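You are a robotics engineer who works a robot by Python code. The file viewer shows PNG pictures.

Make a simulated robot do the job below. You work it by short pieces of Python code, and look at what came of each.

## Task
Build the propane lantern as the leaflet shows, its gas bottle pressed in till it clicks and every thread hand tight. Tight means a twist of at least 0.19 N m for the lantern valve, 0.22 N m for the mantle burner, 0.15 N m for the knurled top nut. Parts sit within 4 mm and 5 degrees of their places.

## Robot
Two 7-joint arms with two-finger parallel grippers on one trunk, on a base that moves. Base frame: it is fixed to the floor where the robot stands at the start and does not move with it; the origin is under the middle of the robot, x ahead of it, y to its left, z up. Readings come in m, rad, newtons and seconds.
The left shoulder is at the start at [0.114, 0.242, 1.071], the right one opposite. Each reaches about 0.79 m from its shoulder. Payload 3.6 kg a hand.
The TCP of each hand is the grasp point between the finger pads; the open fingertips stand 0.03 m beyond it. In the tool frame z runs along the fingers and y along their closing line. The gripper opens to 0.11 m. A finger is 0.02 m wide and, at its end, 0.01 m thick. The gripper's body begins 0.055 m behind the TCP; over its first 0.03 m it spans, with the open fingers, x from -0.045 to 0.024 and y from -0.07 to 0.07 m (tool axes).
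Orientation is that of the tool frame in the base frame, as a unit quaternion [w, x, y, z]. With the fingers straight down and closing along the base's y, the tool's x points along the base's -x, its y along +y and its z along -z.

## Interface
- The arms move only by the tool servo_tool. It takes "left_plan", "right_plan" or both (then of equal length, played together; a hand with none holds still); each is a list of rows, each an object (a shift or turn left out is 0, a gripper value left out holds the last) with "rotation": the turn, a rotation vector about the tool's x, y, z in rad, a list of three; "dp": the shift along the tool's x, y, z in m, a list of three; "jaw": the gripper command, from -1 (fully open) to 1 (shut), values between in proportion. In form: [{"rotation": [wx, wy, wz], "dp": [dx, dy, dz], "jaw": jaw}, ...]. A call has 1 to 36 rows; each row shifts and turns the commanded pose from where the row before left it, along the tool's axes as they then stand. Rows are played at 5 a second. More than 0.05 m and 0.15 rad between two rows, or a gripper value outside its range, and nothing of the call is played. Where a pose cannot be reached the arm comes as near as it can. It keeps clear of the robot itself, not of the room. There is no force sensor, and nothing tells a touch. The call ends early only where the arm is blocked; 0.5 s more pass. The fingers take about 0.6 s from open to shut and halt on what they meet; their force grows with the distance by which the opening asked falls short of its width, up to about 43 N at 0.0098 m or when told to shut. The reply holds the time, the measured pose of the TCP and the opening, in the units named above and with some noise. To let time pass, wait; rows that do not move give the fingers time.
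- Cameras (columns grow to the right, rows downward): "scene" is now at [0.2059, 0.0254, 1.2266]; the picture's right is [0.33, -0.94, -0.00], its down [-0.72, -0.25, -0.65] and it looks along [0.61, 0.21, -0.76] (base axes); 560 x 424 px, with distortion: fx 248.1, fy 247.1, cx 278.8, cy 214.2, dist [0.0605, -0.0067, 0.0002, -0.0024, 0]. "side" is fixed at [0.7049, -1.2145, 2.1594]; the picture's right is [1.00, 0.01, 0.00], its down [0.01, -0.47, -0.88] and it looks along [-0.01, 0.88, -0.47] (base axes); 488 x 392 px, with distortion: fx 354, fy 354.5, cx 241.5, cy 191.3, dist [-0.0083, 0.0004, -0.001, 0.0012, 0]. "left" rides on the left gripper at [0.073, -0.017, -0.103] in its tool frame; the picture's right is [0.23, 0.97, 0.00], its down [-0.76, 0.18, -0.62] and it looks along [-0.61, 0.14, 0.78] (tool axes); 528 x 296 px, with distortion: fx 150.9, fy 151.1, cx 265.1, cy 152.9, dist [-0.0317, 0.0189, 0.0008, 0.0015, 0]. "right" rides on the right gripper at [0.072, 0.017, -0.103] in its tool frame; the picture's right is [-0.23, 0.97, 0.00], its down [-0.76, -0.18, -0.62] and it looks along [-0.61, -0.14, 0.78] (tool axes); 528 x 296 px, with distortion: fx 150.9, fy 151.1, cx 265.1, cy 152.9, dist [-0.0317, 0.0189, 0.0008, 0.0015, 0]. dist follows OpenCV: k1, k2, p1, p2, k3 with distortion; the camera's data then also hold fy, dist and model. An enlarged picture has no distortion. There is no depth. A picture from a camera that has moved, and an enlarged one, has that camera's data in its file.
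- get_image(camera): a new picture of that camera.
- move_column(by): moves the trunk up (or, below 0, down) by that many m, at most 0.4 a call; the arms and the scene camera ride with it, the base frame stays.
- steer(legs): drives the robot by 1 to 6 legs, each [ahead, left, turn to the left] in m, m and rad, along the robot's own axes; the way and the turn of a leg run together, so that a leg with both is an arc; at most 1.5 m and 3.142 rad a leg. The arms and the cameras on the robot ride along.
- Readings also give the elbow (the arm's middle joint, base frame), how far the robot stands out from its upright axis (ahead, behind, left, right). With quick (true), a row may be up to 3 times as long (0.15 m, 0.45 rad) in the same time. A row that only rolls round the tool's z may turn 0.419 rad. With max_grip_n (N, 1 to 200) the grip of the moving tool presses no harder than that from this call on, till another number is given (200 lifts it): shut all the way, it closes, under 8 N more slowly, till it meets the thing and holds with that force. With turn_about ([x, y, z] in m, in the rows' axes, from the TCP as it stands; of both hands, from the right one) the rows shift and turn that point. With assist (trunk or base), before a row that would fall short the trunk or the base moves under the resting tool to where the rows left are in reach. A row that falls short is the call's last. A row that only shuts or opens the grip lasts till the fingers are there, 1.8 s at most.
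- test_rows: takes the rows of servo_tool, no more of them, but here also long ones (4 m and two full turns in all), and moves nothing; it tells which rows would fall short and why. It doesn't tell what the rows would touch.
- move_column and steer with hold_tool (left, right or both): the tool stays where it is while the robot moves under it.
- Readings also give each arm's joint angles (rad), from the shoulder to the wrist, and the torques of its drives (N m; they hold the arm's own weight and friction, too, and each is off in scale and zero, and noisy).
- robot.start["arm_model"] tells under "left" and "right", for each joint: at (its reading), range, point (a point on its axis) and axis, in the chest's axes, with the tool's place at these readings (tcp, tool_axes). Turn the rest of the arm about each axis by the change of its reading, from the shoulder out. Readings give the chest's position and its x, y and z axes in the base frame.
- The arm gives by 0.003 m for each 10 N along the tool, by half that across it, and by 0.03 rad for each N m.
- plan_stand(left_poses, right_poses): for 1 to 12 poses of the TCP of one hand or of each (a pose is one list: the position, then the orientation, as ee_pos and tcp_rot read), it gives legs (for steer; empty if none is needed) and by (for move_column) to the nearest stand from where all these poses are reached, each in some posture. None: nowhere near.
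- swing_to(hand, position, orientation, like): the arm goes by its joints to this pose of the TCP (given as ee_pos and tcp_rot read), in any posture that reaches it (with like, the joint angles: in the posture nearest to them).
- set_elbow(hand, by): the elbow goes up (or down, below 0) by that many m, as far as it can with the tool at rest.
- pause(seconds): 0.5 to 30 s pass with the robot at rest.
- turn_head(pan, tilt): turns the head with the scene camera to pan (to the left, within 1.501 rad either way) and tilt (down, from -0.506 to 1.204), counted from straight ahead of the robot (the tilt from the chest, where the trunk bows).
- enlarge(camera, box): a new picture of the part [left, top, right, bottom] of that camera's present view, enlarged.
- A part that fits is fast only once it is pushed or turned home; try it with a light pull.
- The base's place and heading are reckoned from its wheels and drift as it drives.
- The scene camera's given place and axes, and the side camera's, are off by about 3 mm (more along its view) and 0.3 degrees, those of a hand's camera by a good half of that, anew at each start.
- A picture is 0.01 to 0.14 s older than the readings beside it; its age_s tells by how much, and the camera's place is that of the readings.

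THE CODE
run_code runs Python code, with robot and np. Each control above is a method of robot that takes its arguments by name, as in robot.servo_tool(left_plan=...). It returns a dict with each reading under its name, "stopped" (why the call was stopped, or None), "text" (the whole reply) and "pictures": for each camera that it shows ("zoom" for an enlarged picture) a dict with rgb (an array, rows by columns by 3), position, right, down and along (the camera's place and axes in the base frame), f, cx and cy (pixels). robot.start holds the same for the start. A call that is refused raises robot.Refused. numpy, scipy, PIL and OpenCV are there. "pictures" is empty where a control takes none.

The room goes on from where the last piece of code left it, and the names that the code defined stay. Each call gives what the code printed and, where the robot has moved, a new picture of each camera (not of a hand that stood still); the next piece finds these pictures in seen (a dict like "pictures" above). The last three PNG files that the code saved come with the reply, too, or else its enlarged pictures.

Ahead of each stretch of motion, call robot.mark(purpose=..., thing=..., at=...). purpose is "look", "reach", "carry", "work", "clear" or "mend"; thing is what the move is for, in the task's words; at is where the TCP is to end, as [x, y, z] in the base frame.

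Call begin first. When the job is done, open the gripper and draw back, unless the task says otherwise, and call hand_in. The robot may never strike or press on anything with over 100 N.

Request:
begin()

```text
The code runs in /workdir/runs/start0.
time: 0.0
left_ee_pos: [0.3617, 0.3406, 1.0569]
left_tcp_rot: [0.0, 0.0, 1.0, 0.0]
left_gripper_width: 0.1099
left_joint angles: [0.449, 2.349, 0.068, 2.234, 2.819, -1.576, 0.981]
left_joint torques: [4.85, 8.42, 4.07, -4.78, 0.02, 0.11, -0.12]
left_elbow: [0.1023, 0.4619, 1.296]
right_ee_pos: [0.4758, -0.0357, 0.965]
right_tcp_rot: [0.0, 0.0, 1.0, -0.001]
right_gripper_width: 0.1099
right_joint angles: [2.08, 0.339, -1.599, 1.787, -1.953, 1.916, -2.313]
right_joint torques: [14.13, 0.61, 7.29, -1.48, 0.29, 0.09, -0.03]
right_elbow: [0.4103, -0.318, 1.1443]
trunk travel left (down, up): [-0.19, 0.573]
robot x, y, heading: [0.0038, -0.0008, -0.002]
stands out: [0.533, 0.27, 0.54, 0.371]
chest position: [0.0943, -0.0001, 1.0807]
chest axes: [[0.9645, 0.0, -0.264], [0.0, 1.0, -0.0001], [0.264, 0.0001, 0.9645]]
head pan, tilt: [0.333, 0.867]
at 0 s; pictures: scene, right, left, side
```

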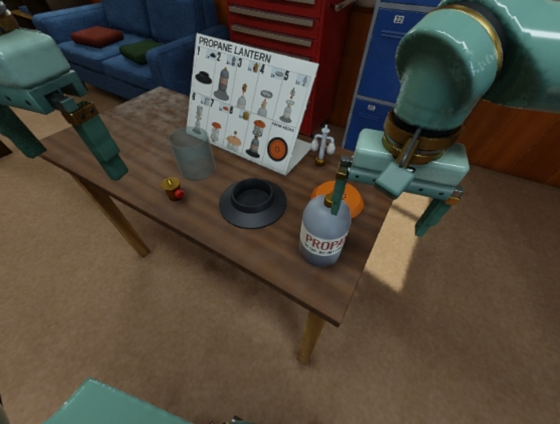

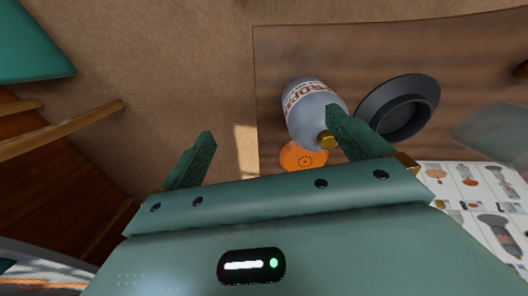

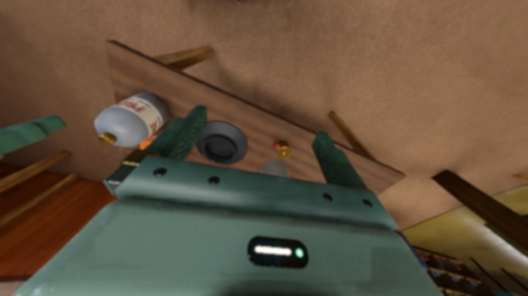

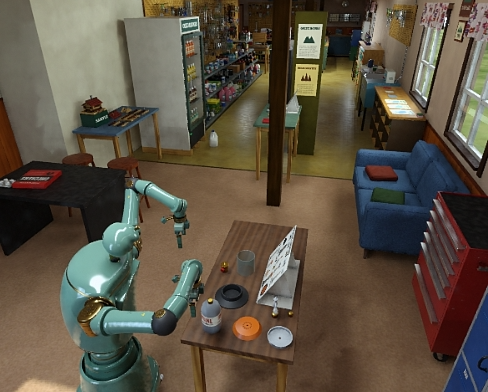

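```python
from PIL import Image
import cv2
print(robot.start.keys())
def save(p,name,scale=1):
    im=Image.fromarray(p['rgb'].astype(np.uint8))
    if scale!=1: im=im.resize((int(im.width*scale),int(im.height*scale)),Image.LANCZOS)
    im.save(name)
r=robot.enlarge(camera='scene',box=[180,25,325,180])
z=r['pictures']['zoom']; print(z.keys(), z['rgb'].shape, r['text'])
save(z,'a.png',1)
r=robot.enlarge(camera='side',box=[180,215,320,365])
z=r['pictures']['zoom']; save(z,'b.png',1)
print(robot.start['arm_model'])
```

```text
dict_keys(['stopped', 'text', 'time', 'left_ee_pos', 'left_tcp_rot', 'left_gripper_width', 'left_joint angles', 'left_joint torques', 'left_elbow', 'right_ee_pos', 'right_tcp_rot', 'right_gripper_width', 'right_joint angles', 'right_joint torques', 'right_elbow', 'trunk travel left (down, up)', 'robot x, y, heading', 'stands out', 'chest position', 'chest axes', 'head pan, tilt', 'pictures', 'arm_model'])
dict_keys(['position', 'right', 'down', 'along', 'f', 'cx', 'cy', 'age_s', 'rgb']) (420, 560, 3) 2.80 times; it has an f, cx and cy of its own
{'left': {'at': [0.44872, 2.34904, 0.06737, 2.23472, 2.81923, -1.57533, 0.98035], 'range': [[-1.15192, 2.96706], [-0.40143, 2.56563], [-2.56563, 2.56563], [0.03491, 2.51327], [-2.86234, 2.86234], [-2.86234, 2.86234], [-3.00197, 3.00197]], 'point': [[0.0204, 0.1735, -0.0037], [0.0204, 0.2416, -0.0037], [-0.0082, 0.3082, 0.0555], [-0.0492, 0.4624, 0.2075], [0.0406, 0.434, 0.2293], [0.2128, 0.3408, 0.2265], [0.2274, 0.3408, 0.1735]], 'axis': [[0.0, -1.0, -0.0001], [0.9007, 0.0, 0.4344], [0.305, -0.7121, -0.6324], [0.3693, 0.7005, -0.6106], [-0.8793, 0.476, 0.0143], [-0.8256, -0.4831, 0.2915], [-0.2651, -0.0004, 0.9642]], 'slides': [False, False, False, False, False, False, False], 'tcp': [0.2632, 0.3408, 0.0433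], 'tool_axes': [[-0.9642, -0.0011, -0.2651], [-0.0011, 1.0, 0.0001], [0.2651, 0.0004, -0.9642]]}, 'right': {'at': [2.08061, 0.33824, -1.59785, 1.78739, -1.95372, 1.91585, -2.31326], 'range': [[-1.15192, 2.96706], [-0.40143, 2.56563], [-2.56563, 2.56563], [0.03491, 2.51327], [-2.86234, 2.86234], [-2.86234, 2.86234], [-3.00197, 3.00197]], 'point': [[0.0204, -0.1738, -0.0037], [0.0204, -0.2418, -0.0037], [0.0974, -0.2729, 0.0394], [0.286, -0.3179, 0.1441], [0.3223, -0.23, 0.1614], [0.3455, -0.0357, 0.1685], [0.3601, -0.0356, 0.1155]], 'axis': [[0.0, -1.0, -0.0001], [0.4885, 0.0001, -0.8725], [0.8231, -0.3319, 0.4608], [-0.4805, 0.0254, 0.8766], [0.1187, 0.9923, 0.0363], [-0.4831, 0.5856, -0.6509], [0.2642, 0.0001, -0.9645]], 'slides': [False, False, False, False, False, False, False], 'tcp': [0.3957, -0.0356, -0.0147], 'tool_axes': [[-0.9645, 0.0001, -0.2642], [0.0001, 1.0, 0.0002], [0.2642, 0.0001, -0.9645]]}}
at 0 s; pictures: a.png, b.png
```

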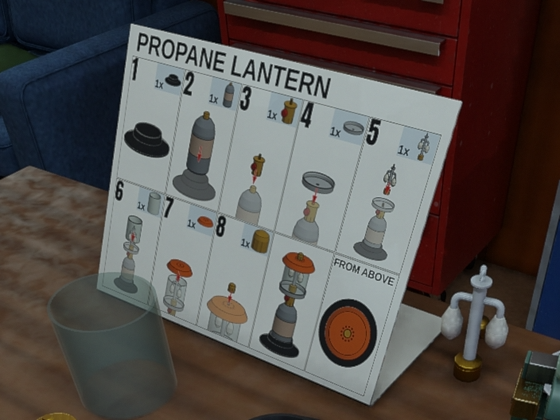

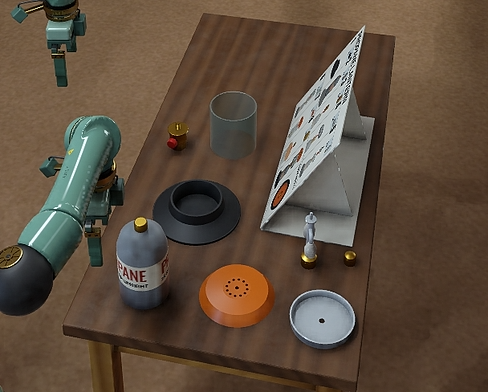

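```python
def zoom(cam,box,name=None,scale=1):
    r=robot.enlarge(camera=cam,box=box)
    z=r['pictures']['zoom']
    if name: save(z,name,scale)
    return z
zoom('scene',[190,40,265,110],'a.png',2)
zoom('scene',[245,50,320,120],'b.png',2)
zoom('scene',[182,85,260,160],'c.png',2)
```

```text
at 0 s; pictures: a.png, b.png, c.png
```

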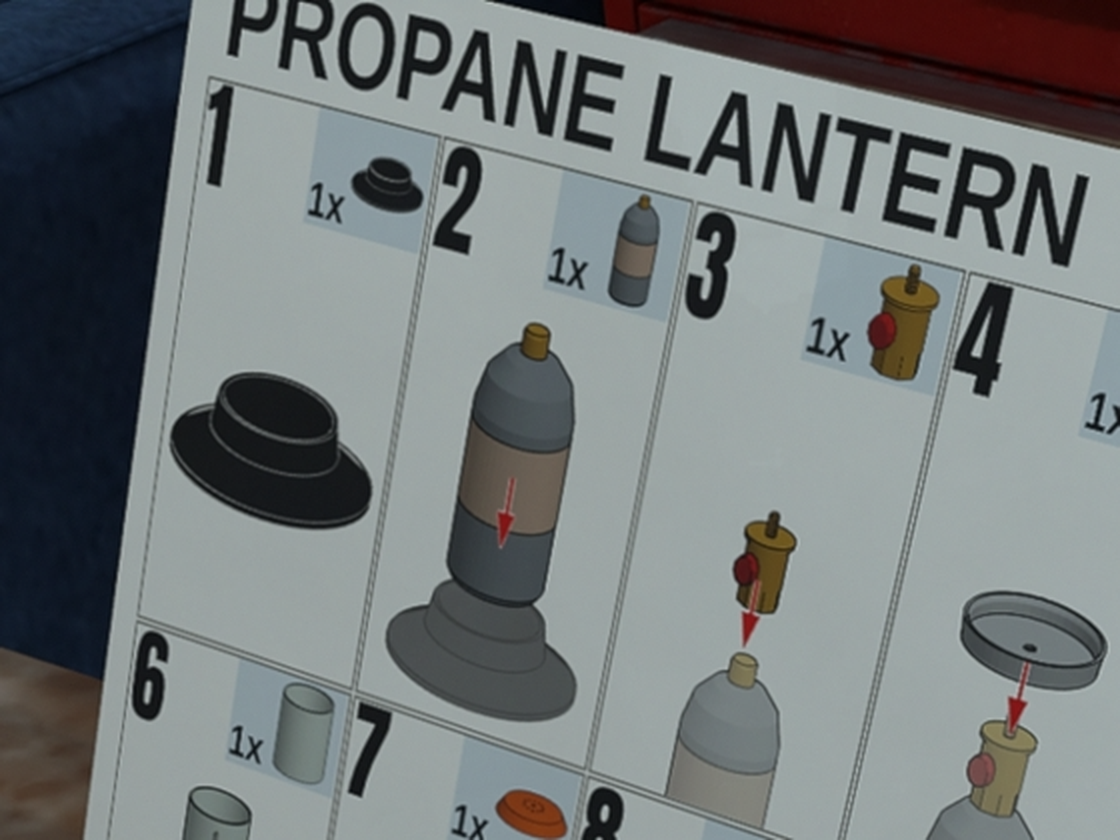

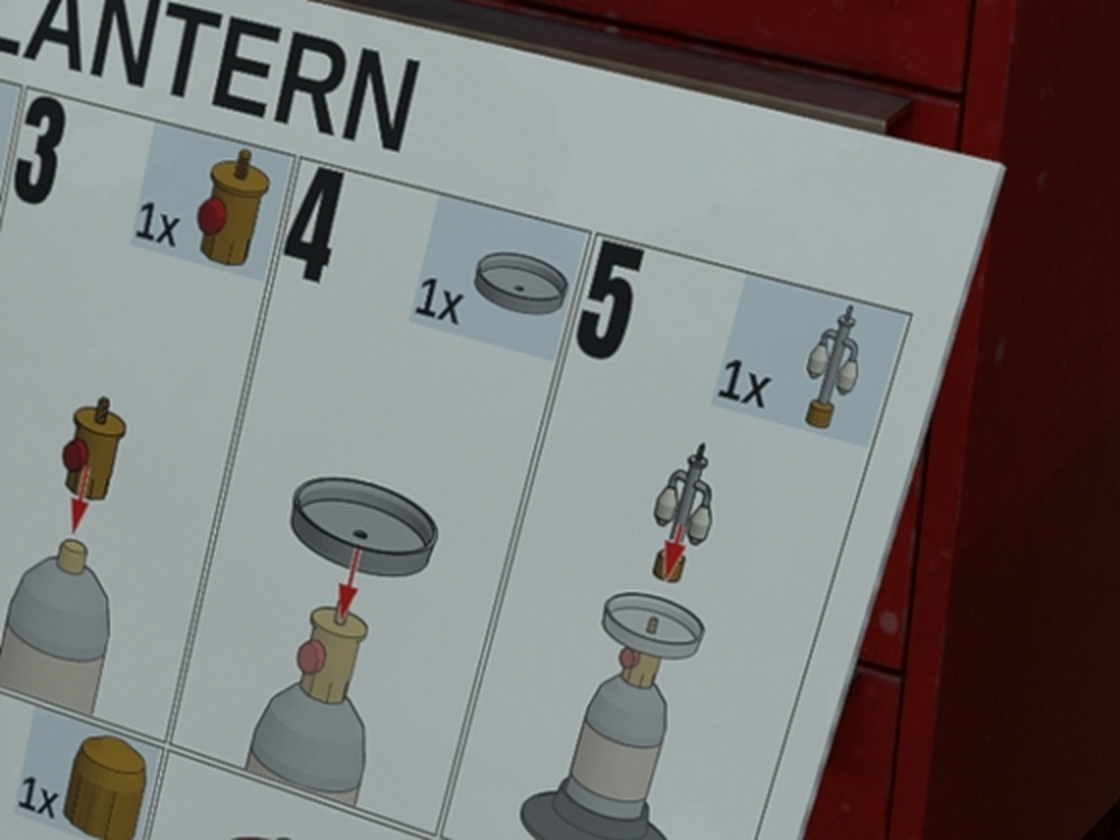

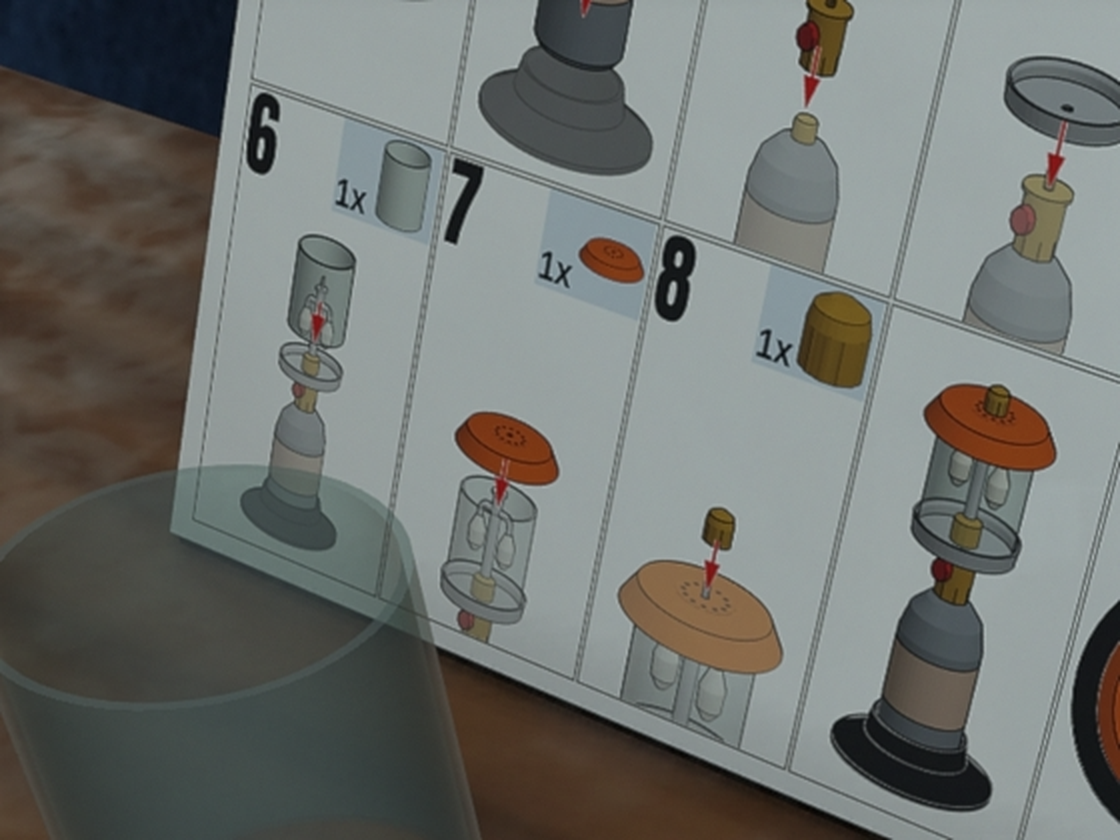

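```python
zoom('scene',[230,105,305,180],'a.png',2)
zoom('scene',[150,120,230,210],'b.png',2)
zoom('scene',[285,110,375,200],'c.png',2)
```

```text
at 0 s; pictures: a.png, b.png, c.png
```

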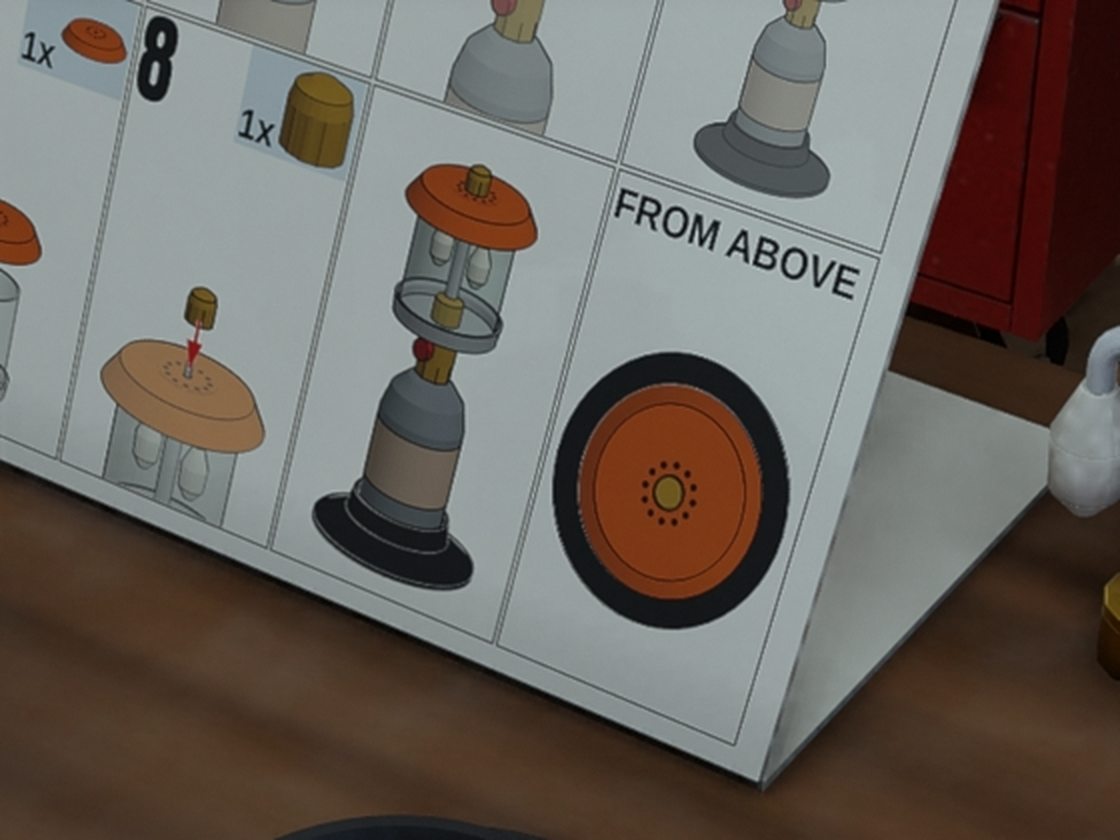

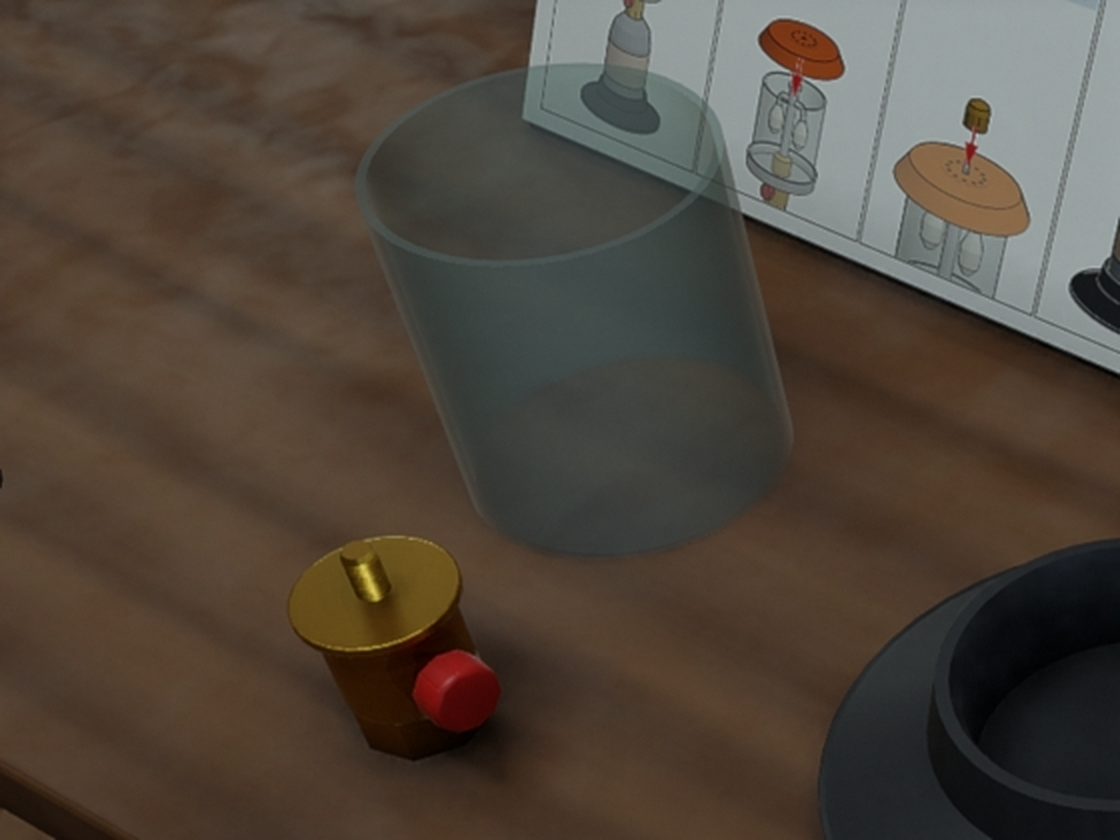

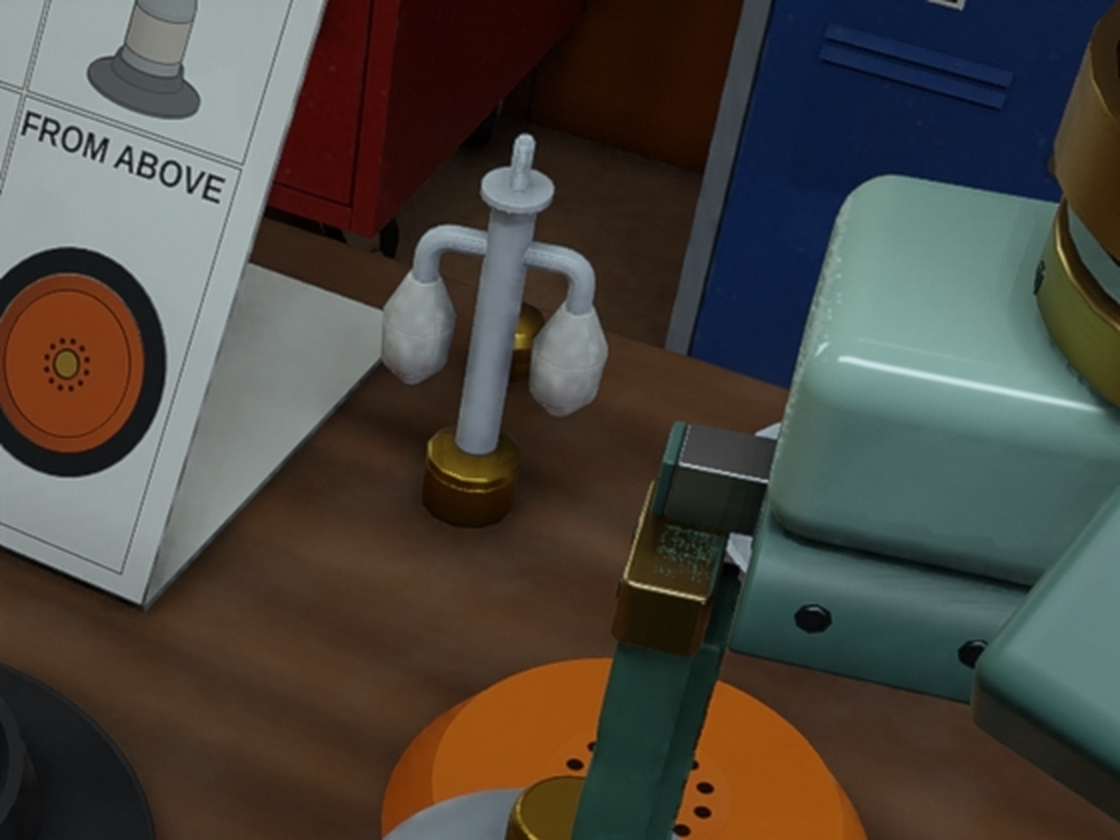

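```python
Z={}
Z['s1']=zoom('side',[195,280,255,340],'a.png',2)
Z['s2']=zoom('side',[228,295,298,355],'b.png',2)
Z['s3']=zoom('side',[210,240,270,290],'c.png',2)
for k,z in Z.items(): print(k,{a:b for a,b in z.items() if a!='rgb'},z['rgb'].shape)
print({a:b for a,b in robot.start['pictures']['scene'].items() if a!='rgb'})
```

```text
s1 {'position': array([ 0.7049, -1.2145,  2.1594]), 'right': array([0.9999, 0.0107, 0.    ]), 'down': array([ 0.005 , -0.4678, -0.8838]), 'along': array([-0.0095,  0.8838, -0.4678]), 'f': 2298.7, 'cx': 351.8, 'cy': -575.9, 'age_s': 0.106} (392, 488, 3)
s2 {'position': array([ 0.7049, -1.2145,  2.1594]), 'right': array([0.9999, 0.0107, 0.    ]), 'down': array([ 0.005 , -0.4678, -0.8838]), 'along': array([-0.0095,  0.8838, -0.4678]), 'f': 2298.7, 'cx': 104.6, 'cy': -673.7, 'age_s': 0.106} (392, 488, 3)
s3 {'position': array([ 0.7049, -1.2145,  2.1594]), 'right': array([0.9999, 0.0107, 0.    ]), 'down': array([ 0.005 , -0.4678, -0.8838]), 'along': array([-0.0095,  0.8838, -0.4678]), 'f': 2771.6, 'cx': 256.0, 'cy': -381.3, 'age_s': 0.106} (392, 488, 3)
{'position': array([0.2059, 0.0254, 1.2266]), 'right': array([ 3.27e-01, -9.45e-01, -1.00e-04]), 'down': array([-0.7208, -0.2494, -0.6467]), 'along': array([ 0.6111,  0.2116, -0.7627]), 'f': 248.1, 'cx': 278.8, 'cy': 214.2, 'fy': 247.1, 'dist': array([ 0.0605, -0.0067,  0.0002, -0.0024,  0.    ]), 'model': 'radial', 'age_s': 0.033}
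at 0 s; pictures: a.png, b.png, c.png
```

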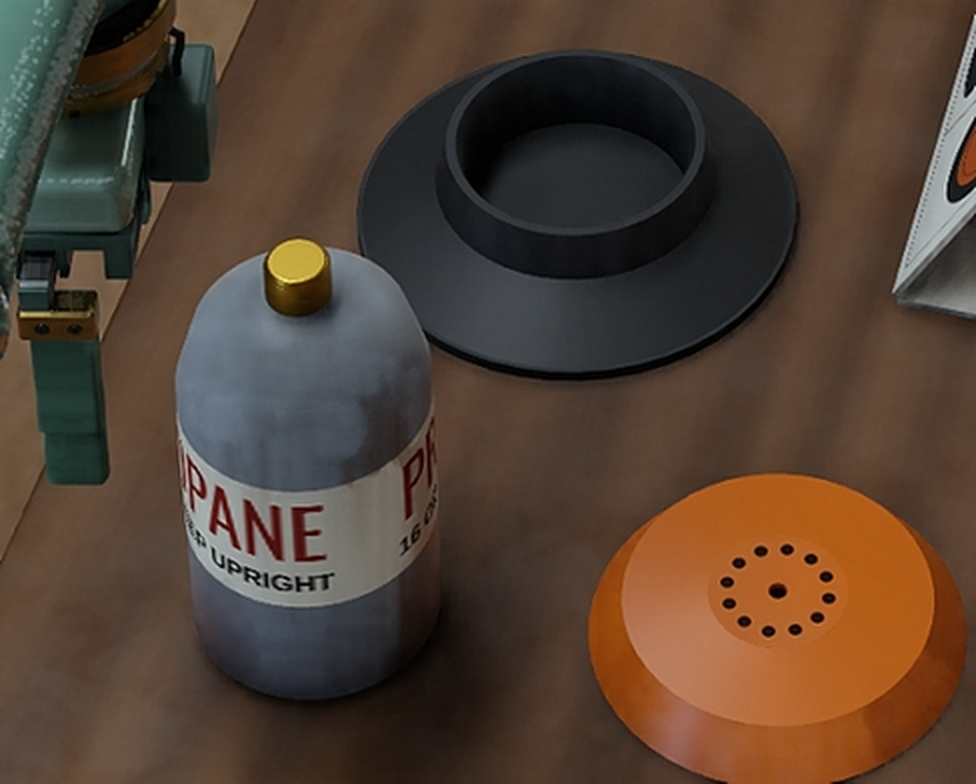

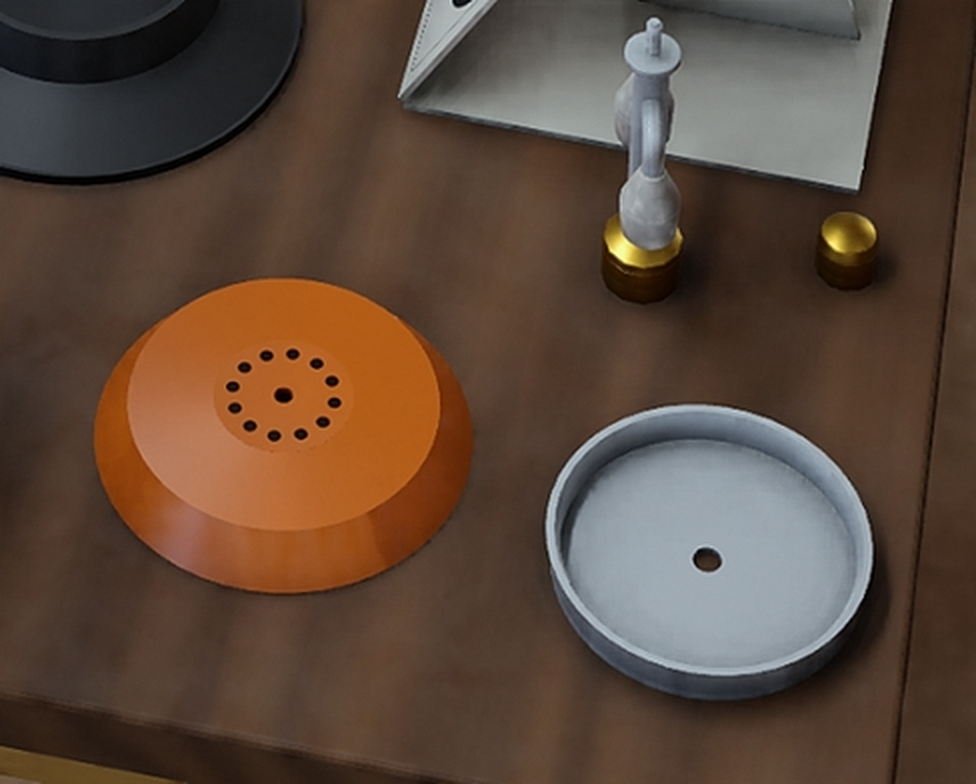

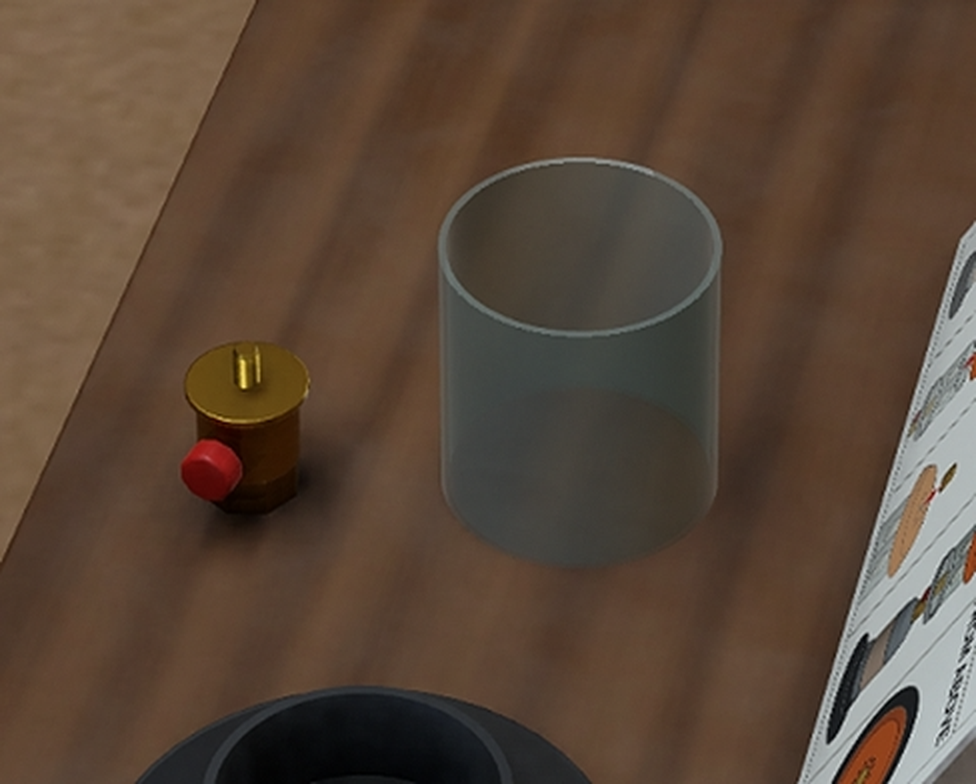

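```python
Z['c1']=zoom('scene',[210,165,300,235],'a.png',2)
Z['c2']=zoom('scene',[280,175,375,275],'b.png',2)
Z['c3']=zoom('scene',[150,120,230,210])
Z['c4']=zoom('scene',[285,110,375,200])
Z['r1']=zoom('right',[265,60,375,185],'c.png',2)
for k,z in Z.items(): print(k,z['f'],z['cx'],z['cy'],z['rgb'].shape)
```

```text
s1 2298.7 351.8 -575.9 (392, 488, 3)
s2 2298.7 104.6 -673.7 (392, 488, 3)
s3 2771.6 256.0 -381.3 (392, 488, 3)
c1 1484.2 420.8 294.9 (420, 560, 3)
c2 1040.9 76.8 164.7 (420, 560, 3)
c3 1166.9 690.3 439.5 (420, 560, 3)
c4 1165.9 40.6 486.6 (420, 560, 3)
r1 353.9 134.0 220.4 (296, 528, 3)
at 0 s; pictures: a.png, b.png, c.png
```

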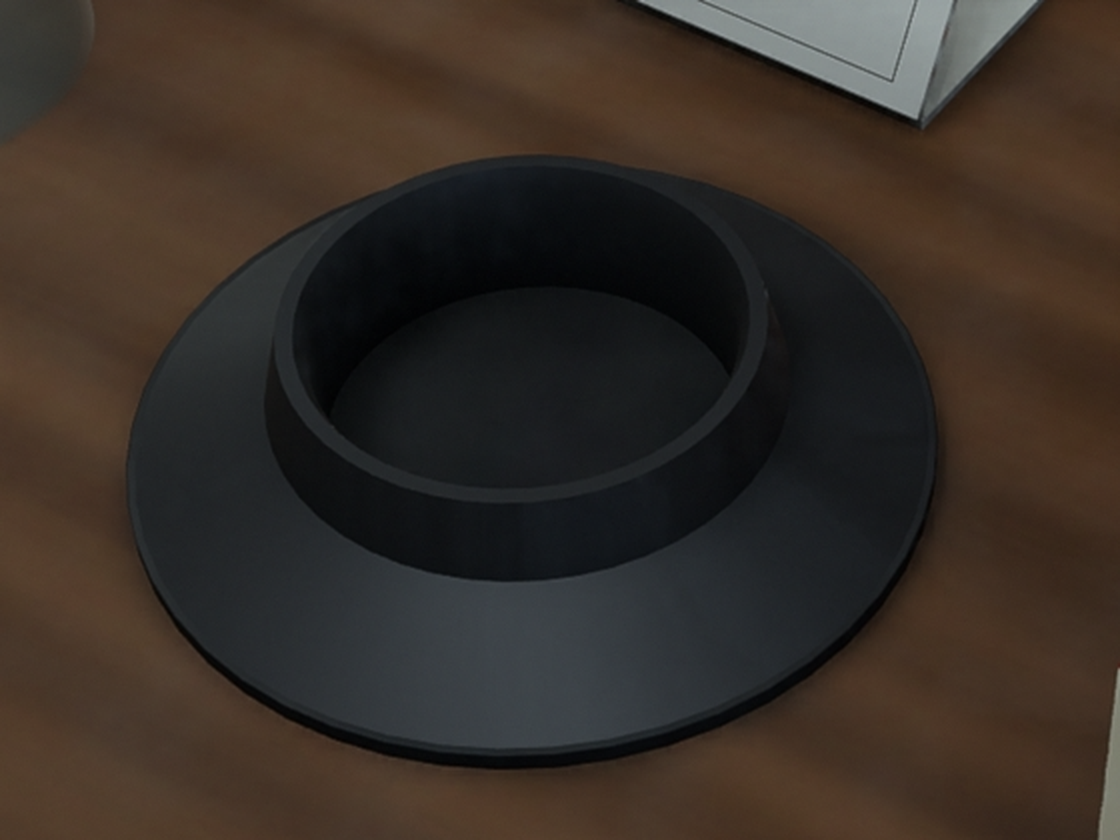

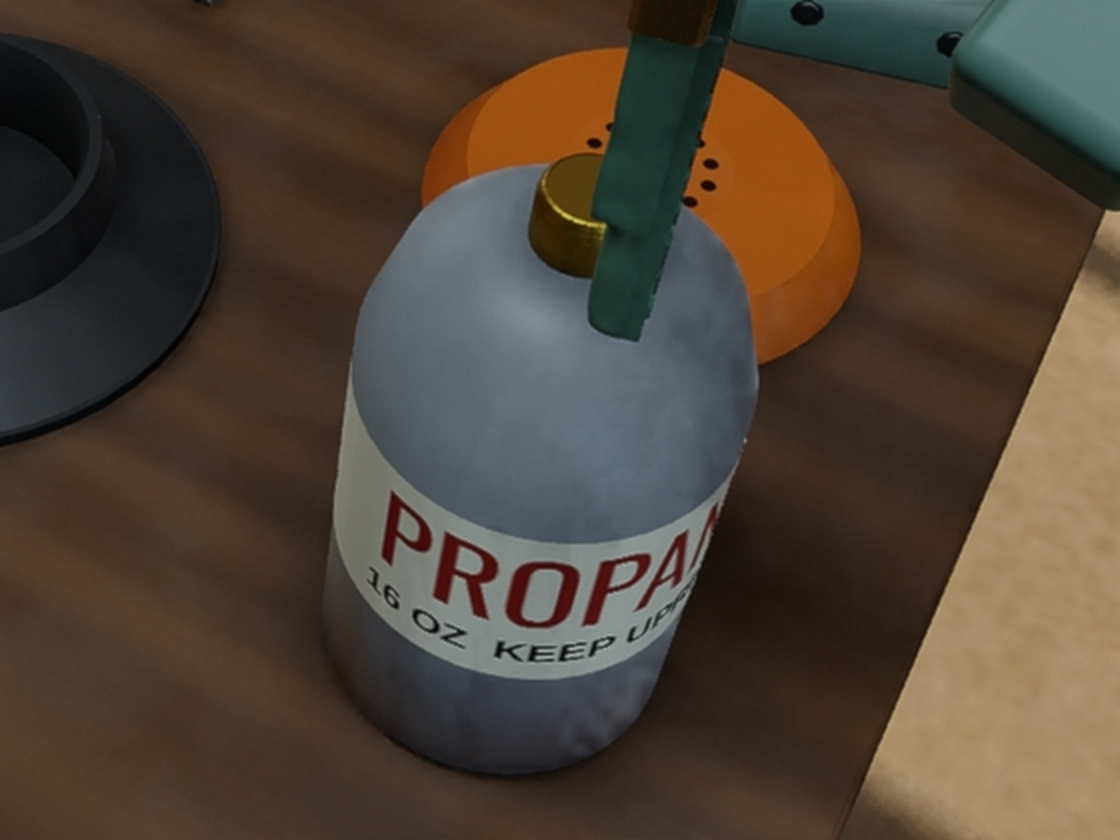

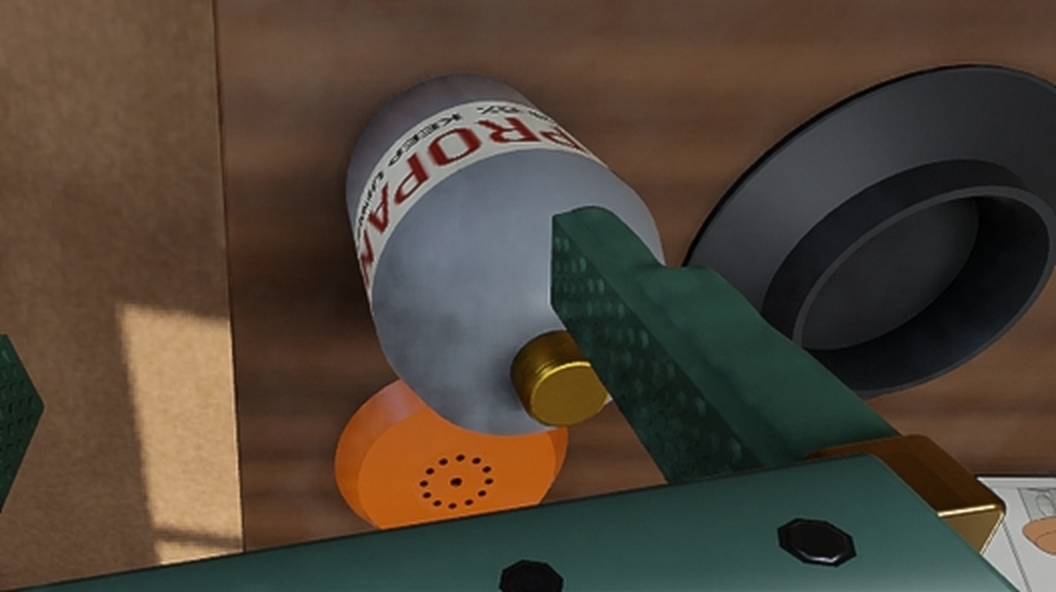

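```python
from scipy.spatial.transform import Rotation as Rot
from scipy.optimize import least_squares
np.set_printoptions(precision=4,suppress=True,linewidth=160)
def Kof(p): return np.array([[p['f'],0,p['cx']],[0,p.get('fy',p['f']),p['cy']],[0,0,1.]])
def Rof(p):
    R=np.array([p['right'],p['down'],p['along']],float)
    u,_,vt=np.linalg.svd(R); return u@vt
def ray(p,uv,s=1):
    uv=(np.array(uv,float)+.5)/s-.5
    d=np.array(p.get('dist',np.zeros(5)),float)
    n=cv2.undistortPoints(uv.reshape(1,1,2),Kof(p),d).ravel()
    v=Rof(p).T@np.array([n[0],n[1],1]); return np.array(p['position'],float),v/np.linalg.norm(v)
def proj(p,X,s=1):
    X=np.atleast_2d(np.array(X,float))
    c=(X-p['position'])@Rof(p).T
    d=np.array(p.get('dist',np.zeros(5)),float)
    uv,_=cv2.projectPoints(c.reshape(-1,1,3),np.zeros(3),np.zeros(3),Kof(p),d)
    return (uv.reshape(-1,2)+.5)*s-.5
def tri(*rs):
    A=np.zeros((3,3));b=np.zeros(3)
    for o,v in rs:
        M=np.eye(3)-np.outer(v,v);A+=M;b+=M@o
    X=np.linalg.solve(A,b)
    return X,[round(float(np.linalg.norm(np.cross(X-o,v))),4) for o,v in rs]
def onz(r,z):
    o,v=r; return o+v*(z-o[2])/v[2]
print('leaflet corner',tri(ray(Z['c1'],(921,126),2),ray(Z['s1'],(895,299),2)))
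print('valve tip',tri(ray(Z['c3'],(358,553),2),ray(Z['s3'],(246,350),2)))
print('valve flange',tri(ray(Z['c3'],(375,592),2),ray(Z['s3'],(247,381),2)))
print('knob',tri(ray(Z['c3'],(462,695),2),ray(Z['s3'],(206,472),2)))
print('burner tip',tri(ray(Z['c4'],(524,139),2),ray(Z['s2'],(654,22),2)))
print('burner flange',tri(ray(Z['c4'],(518,187),2),ray(Z['s2'],(653,51),2)))
print('bottle top',tri(ray(Z['c2'],(585,189),2),ray(Z['s1'],(298,260),2),ray(Z['r1'],(566,394),2)))
print('cap hole',tri(ray(Z['s1'],(777,591),2),ray(Z['r1'],(456,482),2)))
print('base rim',tri(ray(Z['c1'],(521,328),2),ray(Z['s1'],(576,143),2)))
print('globe rim',tri(ray(Z['c3'],(540,164),2),ray(Z['s3'],(581,247),2)))
```

```text
leaflet corner (array([0.7684, 0.2001, 0.7217]), [0.003, 0.003])
valve tip (array([0.5839, 0.466 , 0.7824]), [0.0029, 0.0029])
valve flange (array([0.5839, 0.466 , 0.7674]), [0.0028, 0.0028])
knob (array([0.5694, 0.4332, 0.7501]), [0.0029, 0.0029])
burner tip (array([0.8621, 0.1127, 0.8546]), [0.0027, 0.0027])
burner flange (array([0.8622, 0.1125, 0.839 ]), [0.0031, 0.0031])
bottle top (array([0.5391, 0.0418, 0.899 ]), [0.0018, 0.0036, 0.0018])
cap hole (array([0.7181, 0.0314, 0.7406]), [0.0027, 0.0027])
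base rim (array([0.6335, 0.2514, 0.7581]), [0.0031, 0.0031])
globe rim (array([0.7127, 0.4728, 0.8282]), [0.0025, 0.0025])
at 0 s; pictures: none, as the robot has not moved
```

```python
S0=robot.start['pictures']
Z['t1']=zoom('side',[170,210,330,375],'a.png',2)
Z['t2']=zoom('side',[50,220,210,392],'b.png',2)
Z['t3']=zoom('side',[228,308,266,346],'c.png',2)
```

```text
at 0 s; pictures: a.png, b.png, c.png
```

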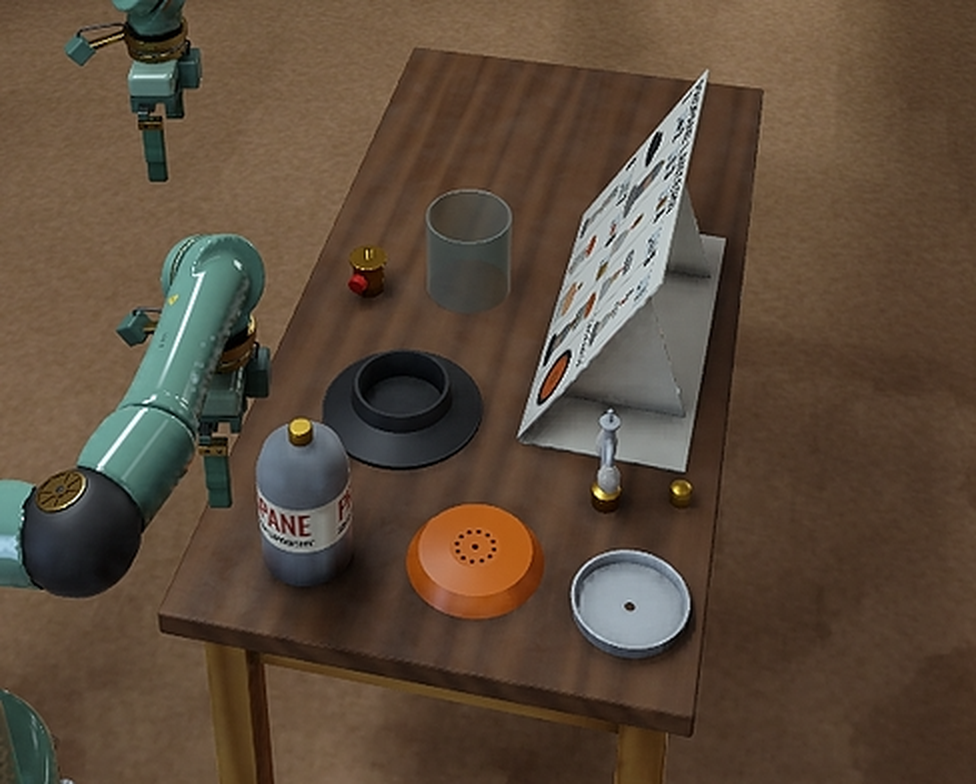

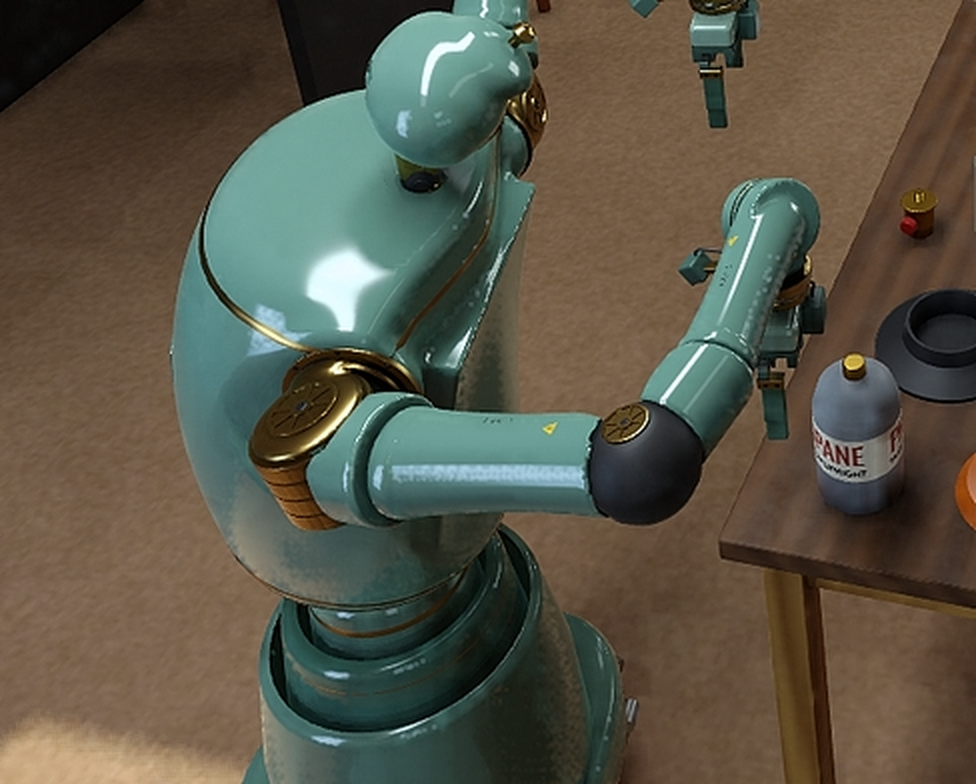

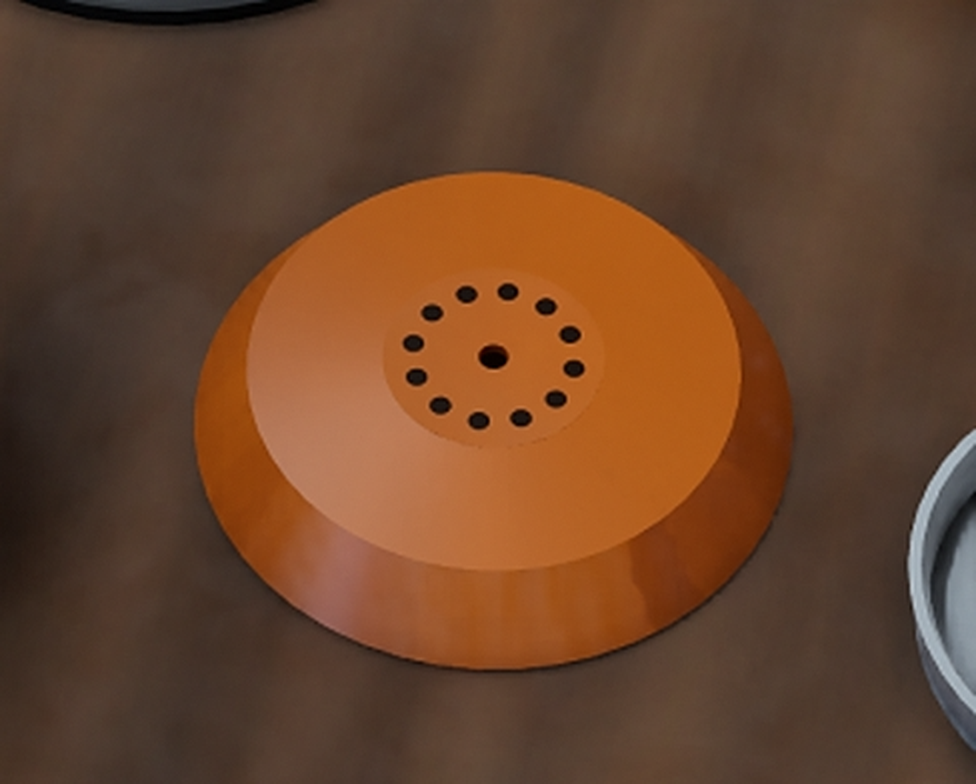

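```python
from scipy import ndimage as ndi
from PIL import ImageDraw
def fitc(P):
    P=np.array(P)[:,:2]
    A=np.c_[2*P,np.ones(len(P))]; s=np.linalg.lstsq(A,(P**2).sum(1),rcond=None)[0]
    r=np.sqrt(s[2]+s[0]**2+s[1]**2); return s[:2],r,np.std(np.linalg.norm(P-s[:2],axis=1))
def circ(c,r,z,n=90,a0=0,a1=2*np.pi):
    a=np.linspace(a0,a1,n); return np.c_[c[0]+r*np.cos(a),c[1]+r*np.sin(a),np.full(n,z)]
def cz(p,pts,z,s=2): return fitc([onz(ray(p,q,s),z) for q in pts])
def caxis(p,pts,c,s=2,z0=0.75):
    # circle on a known vertical axis: z, r, and sideways offset of the centre
    v=np.array(c)-p['position'][:2]; v/=np.linalg.norm(v); n=np.array([-v[1],v[0]])
    def f(x):
        cc,r,_=cz(p,pts,x[0],s); return [(cc-c)@v]
    z=least_squares(f,[z0]).x[0]; cc,r,e=cz(p,pts,z,s)
    return dict(z=round(z,4),r=round(r,4),side=round((cc-c)@n,4),e=round(e,4))
def overlay(p,curves,name,s=2,cols=None):
    im=Image.fromarray(p['rgb'].astype(np.uint8)); im=im.resize((im.width*s,im.height*s),Image.LANCZOS)
    d=ImageDraw.Draw(im)
    for i,C in enumerate(curves):
        col=(cols[i] if cols else ['lime','red','cyan','yellow','magenta'][i%5])
        for u,v in proj(p,C,s): d.ellipse([u-1,v-1,u+1,v+1],fill=col)
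    im.save(name)
zt=0.72
for q in [(160,614),(694,718),(763,89),(415,48)]: print('table',onz(ray(Z['t1'],q,2),zt))
print('leaflet',[onz(ray(Z['t1'],q,2),zt) for q in [(517,441),(685,470),(726,238)]])
print('leaflet top R',tri(ray(S0['scene'],(319,64)),ray(Z['t1'],(662,283),2)), 'L',tri(ray(S0['scene'],(197,34)),ray(Z['t1'],(708,70),2)))
# cap
c,r,e=cz(Z['t3'],[(195,420),(794,422),(495,669),(272,589),(720,587),(360,647),(630,646),(230,309),(757,305)],zt);print('cap rim',c,r,e)
print('shoulder',caxis(Z['t3'],[(247,366),(741,368),(493,171),(495,570),(325,515),(664,515),(330,217),(658,218)],c))
print('top',caxis(Z['t3'],[(384,357),(604,357),(493,268),(495,447)],c))
print('hole',caxis(Z['t3'],[(478,356),(509,356),(493,344),(494,369)],c))
# tray
c,r,e=cz(Z['s2'],[(693,559),(722,560),(707,547),(708,572)],zt+.003);print('tray hole',c,r,e)
print('rim out',caxis(Z['s2'],[(545,527),(874,548),(700,404),(712,676),(600,642),(830,638)],c))
print('rim in',caxis(Z['s2'],[(554,527),(865,548),(700,412),(712,667)],c))
# base
c,r,e=cz(Z['c1'],[(128,470),(936,440),(520,755),(250,685),(810,668),(200,297),(860,280)],zt+.005);print('base',c,r,e)
print('rim out',caxis(Z['c1'],[(273,340),(768,310),(530,155),(510,502),(350,462),(690,448)],c))
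print('rim in',caxis(Z['c1'],[(292,335),(751,312),(530,166),(510,488)],c))
print('floor',caxis(Z['c1'],[(331,412),(420,315),(545,287),(660,312),(729,372)],c))
print('collar foot',caxis(Z['c1'],[(265,400),(330,524),(510,581),(700,527),(793,370)],c))
# globe
c,r,e=cz(Z['c3'],[(472,500),(520,541),(600,556),(700,537),(770,487),(793,430)],zt);print('globe',c,r,e)
print('rim out',caxis(Z['c3'],[(356,180),(724,145),(580,63),(495,266),(410,247),(650,228)],c))
print('rim in',caxis(Z['c3'],[(366,180),(714,145),(580,69),(495,258)],c))
c,r,e=cz(Z['s3'],[(443,490),(490,546),(580,567),(670,546),(717,490)],zt);print('globe side',c,r,e)
print('rim out',caxis(Z['s3'],[(439,247),(722,247),(580,157),(580,337)],c))
print('rim in',caxis(Z['s3'],[(447,247),(714,247),(580,162),(580,332)],c))
print('nut',onz(ray(Z['s2'],(847,268),2),zt), 'burner foot',onz(ray(Z['s2'],(640,272),2),zt))
```

```text
table [ 0.396 -0.037  0.72 ]
table [ 0.9294 -0.1507  0.72  ]
table [1.1631 0.9306 0.72  ]
table [0.6267 1.0413 0.72  ]
leaflet [array([0.7681, 0.2045, 0.72  ]), array([0.9564, 0.1627, 0.72  ]), array([1.0581, 0.5727, 0.72  ])]
leaflet top R (array([0.9144, 0.1633, 0.9847]), [0.0037, 0.0037]) L (array([1.0155, 0.5749, 0.9839]), [0.0027, 0.0027])
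cap rim [0.7203 0.0342] 0.07350784361047272 0.0005348715981436261
shoulder {'z': np.float64(0.7388), 'r': np.float64(0.0604), 'side': np.float64(0.0002), 'e': np.float64(0.0004)}
top {'z': np.float64(0.7412), 'r': np.float64(0.0269), 'side': np.float64(0.0002), 'e': np.float64(0.0002)}
hole {'z': np.float64(0.7411), 'r': np.float64(0.0038), 'side': np.float64(0.0004), 'e': np.float64(0.0)}
tray hole [ 0.8786 -0.0249] 0.005518420863390012 0.00010420174051593762
rim out {'z': np.float64(0.7351), 'r': np.float64(0.0614), 'side': np.float64(0.001), 'e': np.float64(0.0011)}
rim in {'z': np.float64(0.7357), 'r': np.float64(0.0576), 'side': np.float64(0.0), 'e': np.float64(0.0002)}
base [0.6289 0.248 ] 0.0934622806383277 0.0010969127698737232
rim out {'z': np.float64(0.7623), 'r': np.float64(0.0548), 'side': np.float64(-0.0008), 'e': np.float64(0.0001)}
rim in {'z': np.float64(0.7624), 'r': np.float64(0.0508), 'side': np.float64(-0.0008), 'e': np.float64(0.0)}
floor {'z': np.float64(0.7259), 'r': np.float64(0.0484), 'side': np.float64(-0.0006), 'e': np.float64(0.0003)}
collar foot {'z': np.float64(0.7428), 'r': np.float64(0.0598), 'side': np.float64(-0.0011), 'e': np.float64(0.0001)}
globe [0.709 0.467] 0.0537549507461628 0.0003160448526155283
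rim out {'z': np.float64(0.831), 'r': np.float64(0.0538), 'side': np.float64(-0.0002), 'e': np.float64(0.0005)}
rim in {'z': np.float64(0.8309), 'r': np.float64(0.0507), 'side': np.float64(-0.0001), 'e': np.float64(0.0003)}
globe side [0.7129 0.4737] 0.05426459079136897 0.00022132039996291663
rim out {'z': np.float64(0.8316), 'r': np.float64(0.0543), 'side': np.float64(0.0002), 'e': np.float64(0.0003)}
rim in {'z': np.float64(0.8315), 'r': np.float64(0.0512), 'side': np.float64(0.0002), 'e': np.float64(0.0003)}
nut [0.947  0.1189 0.72  ] burner foot [0.8636 0.1159 0.72  ]
at 0 s; pictures: none, as the robot has not moved
```

```python
Z['t4']=zoom('side',[60,300,220,392],'a.png',2)
Z['l1']=zoom('left',[60,0,400,190],'b.png',2)
Z['r2']=zoom('right',[0,0,280,200],'c.png',2)
```

```text
at 0 s; pictures: a.png, b.png, c.png
```

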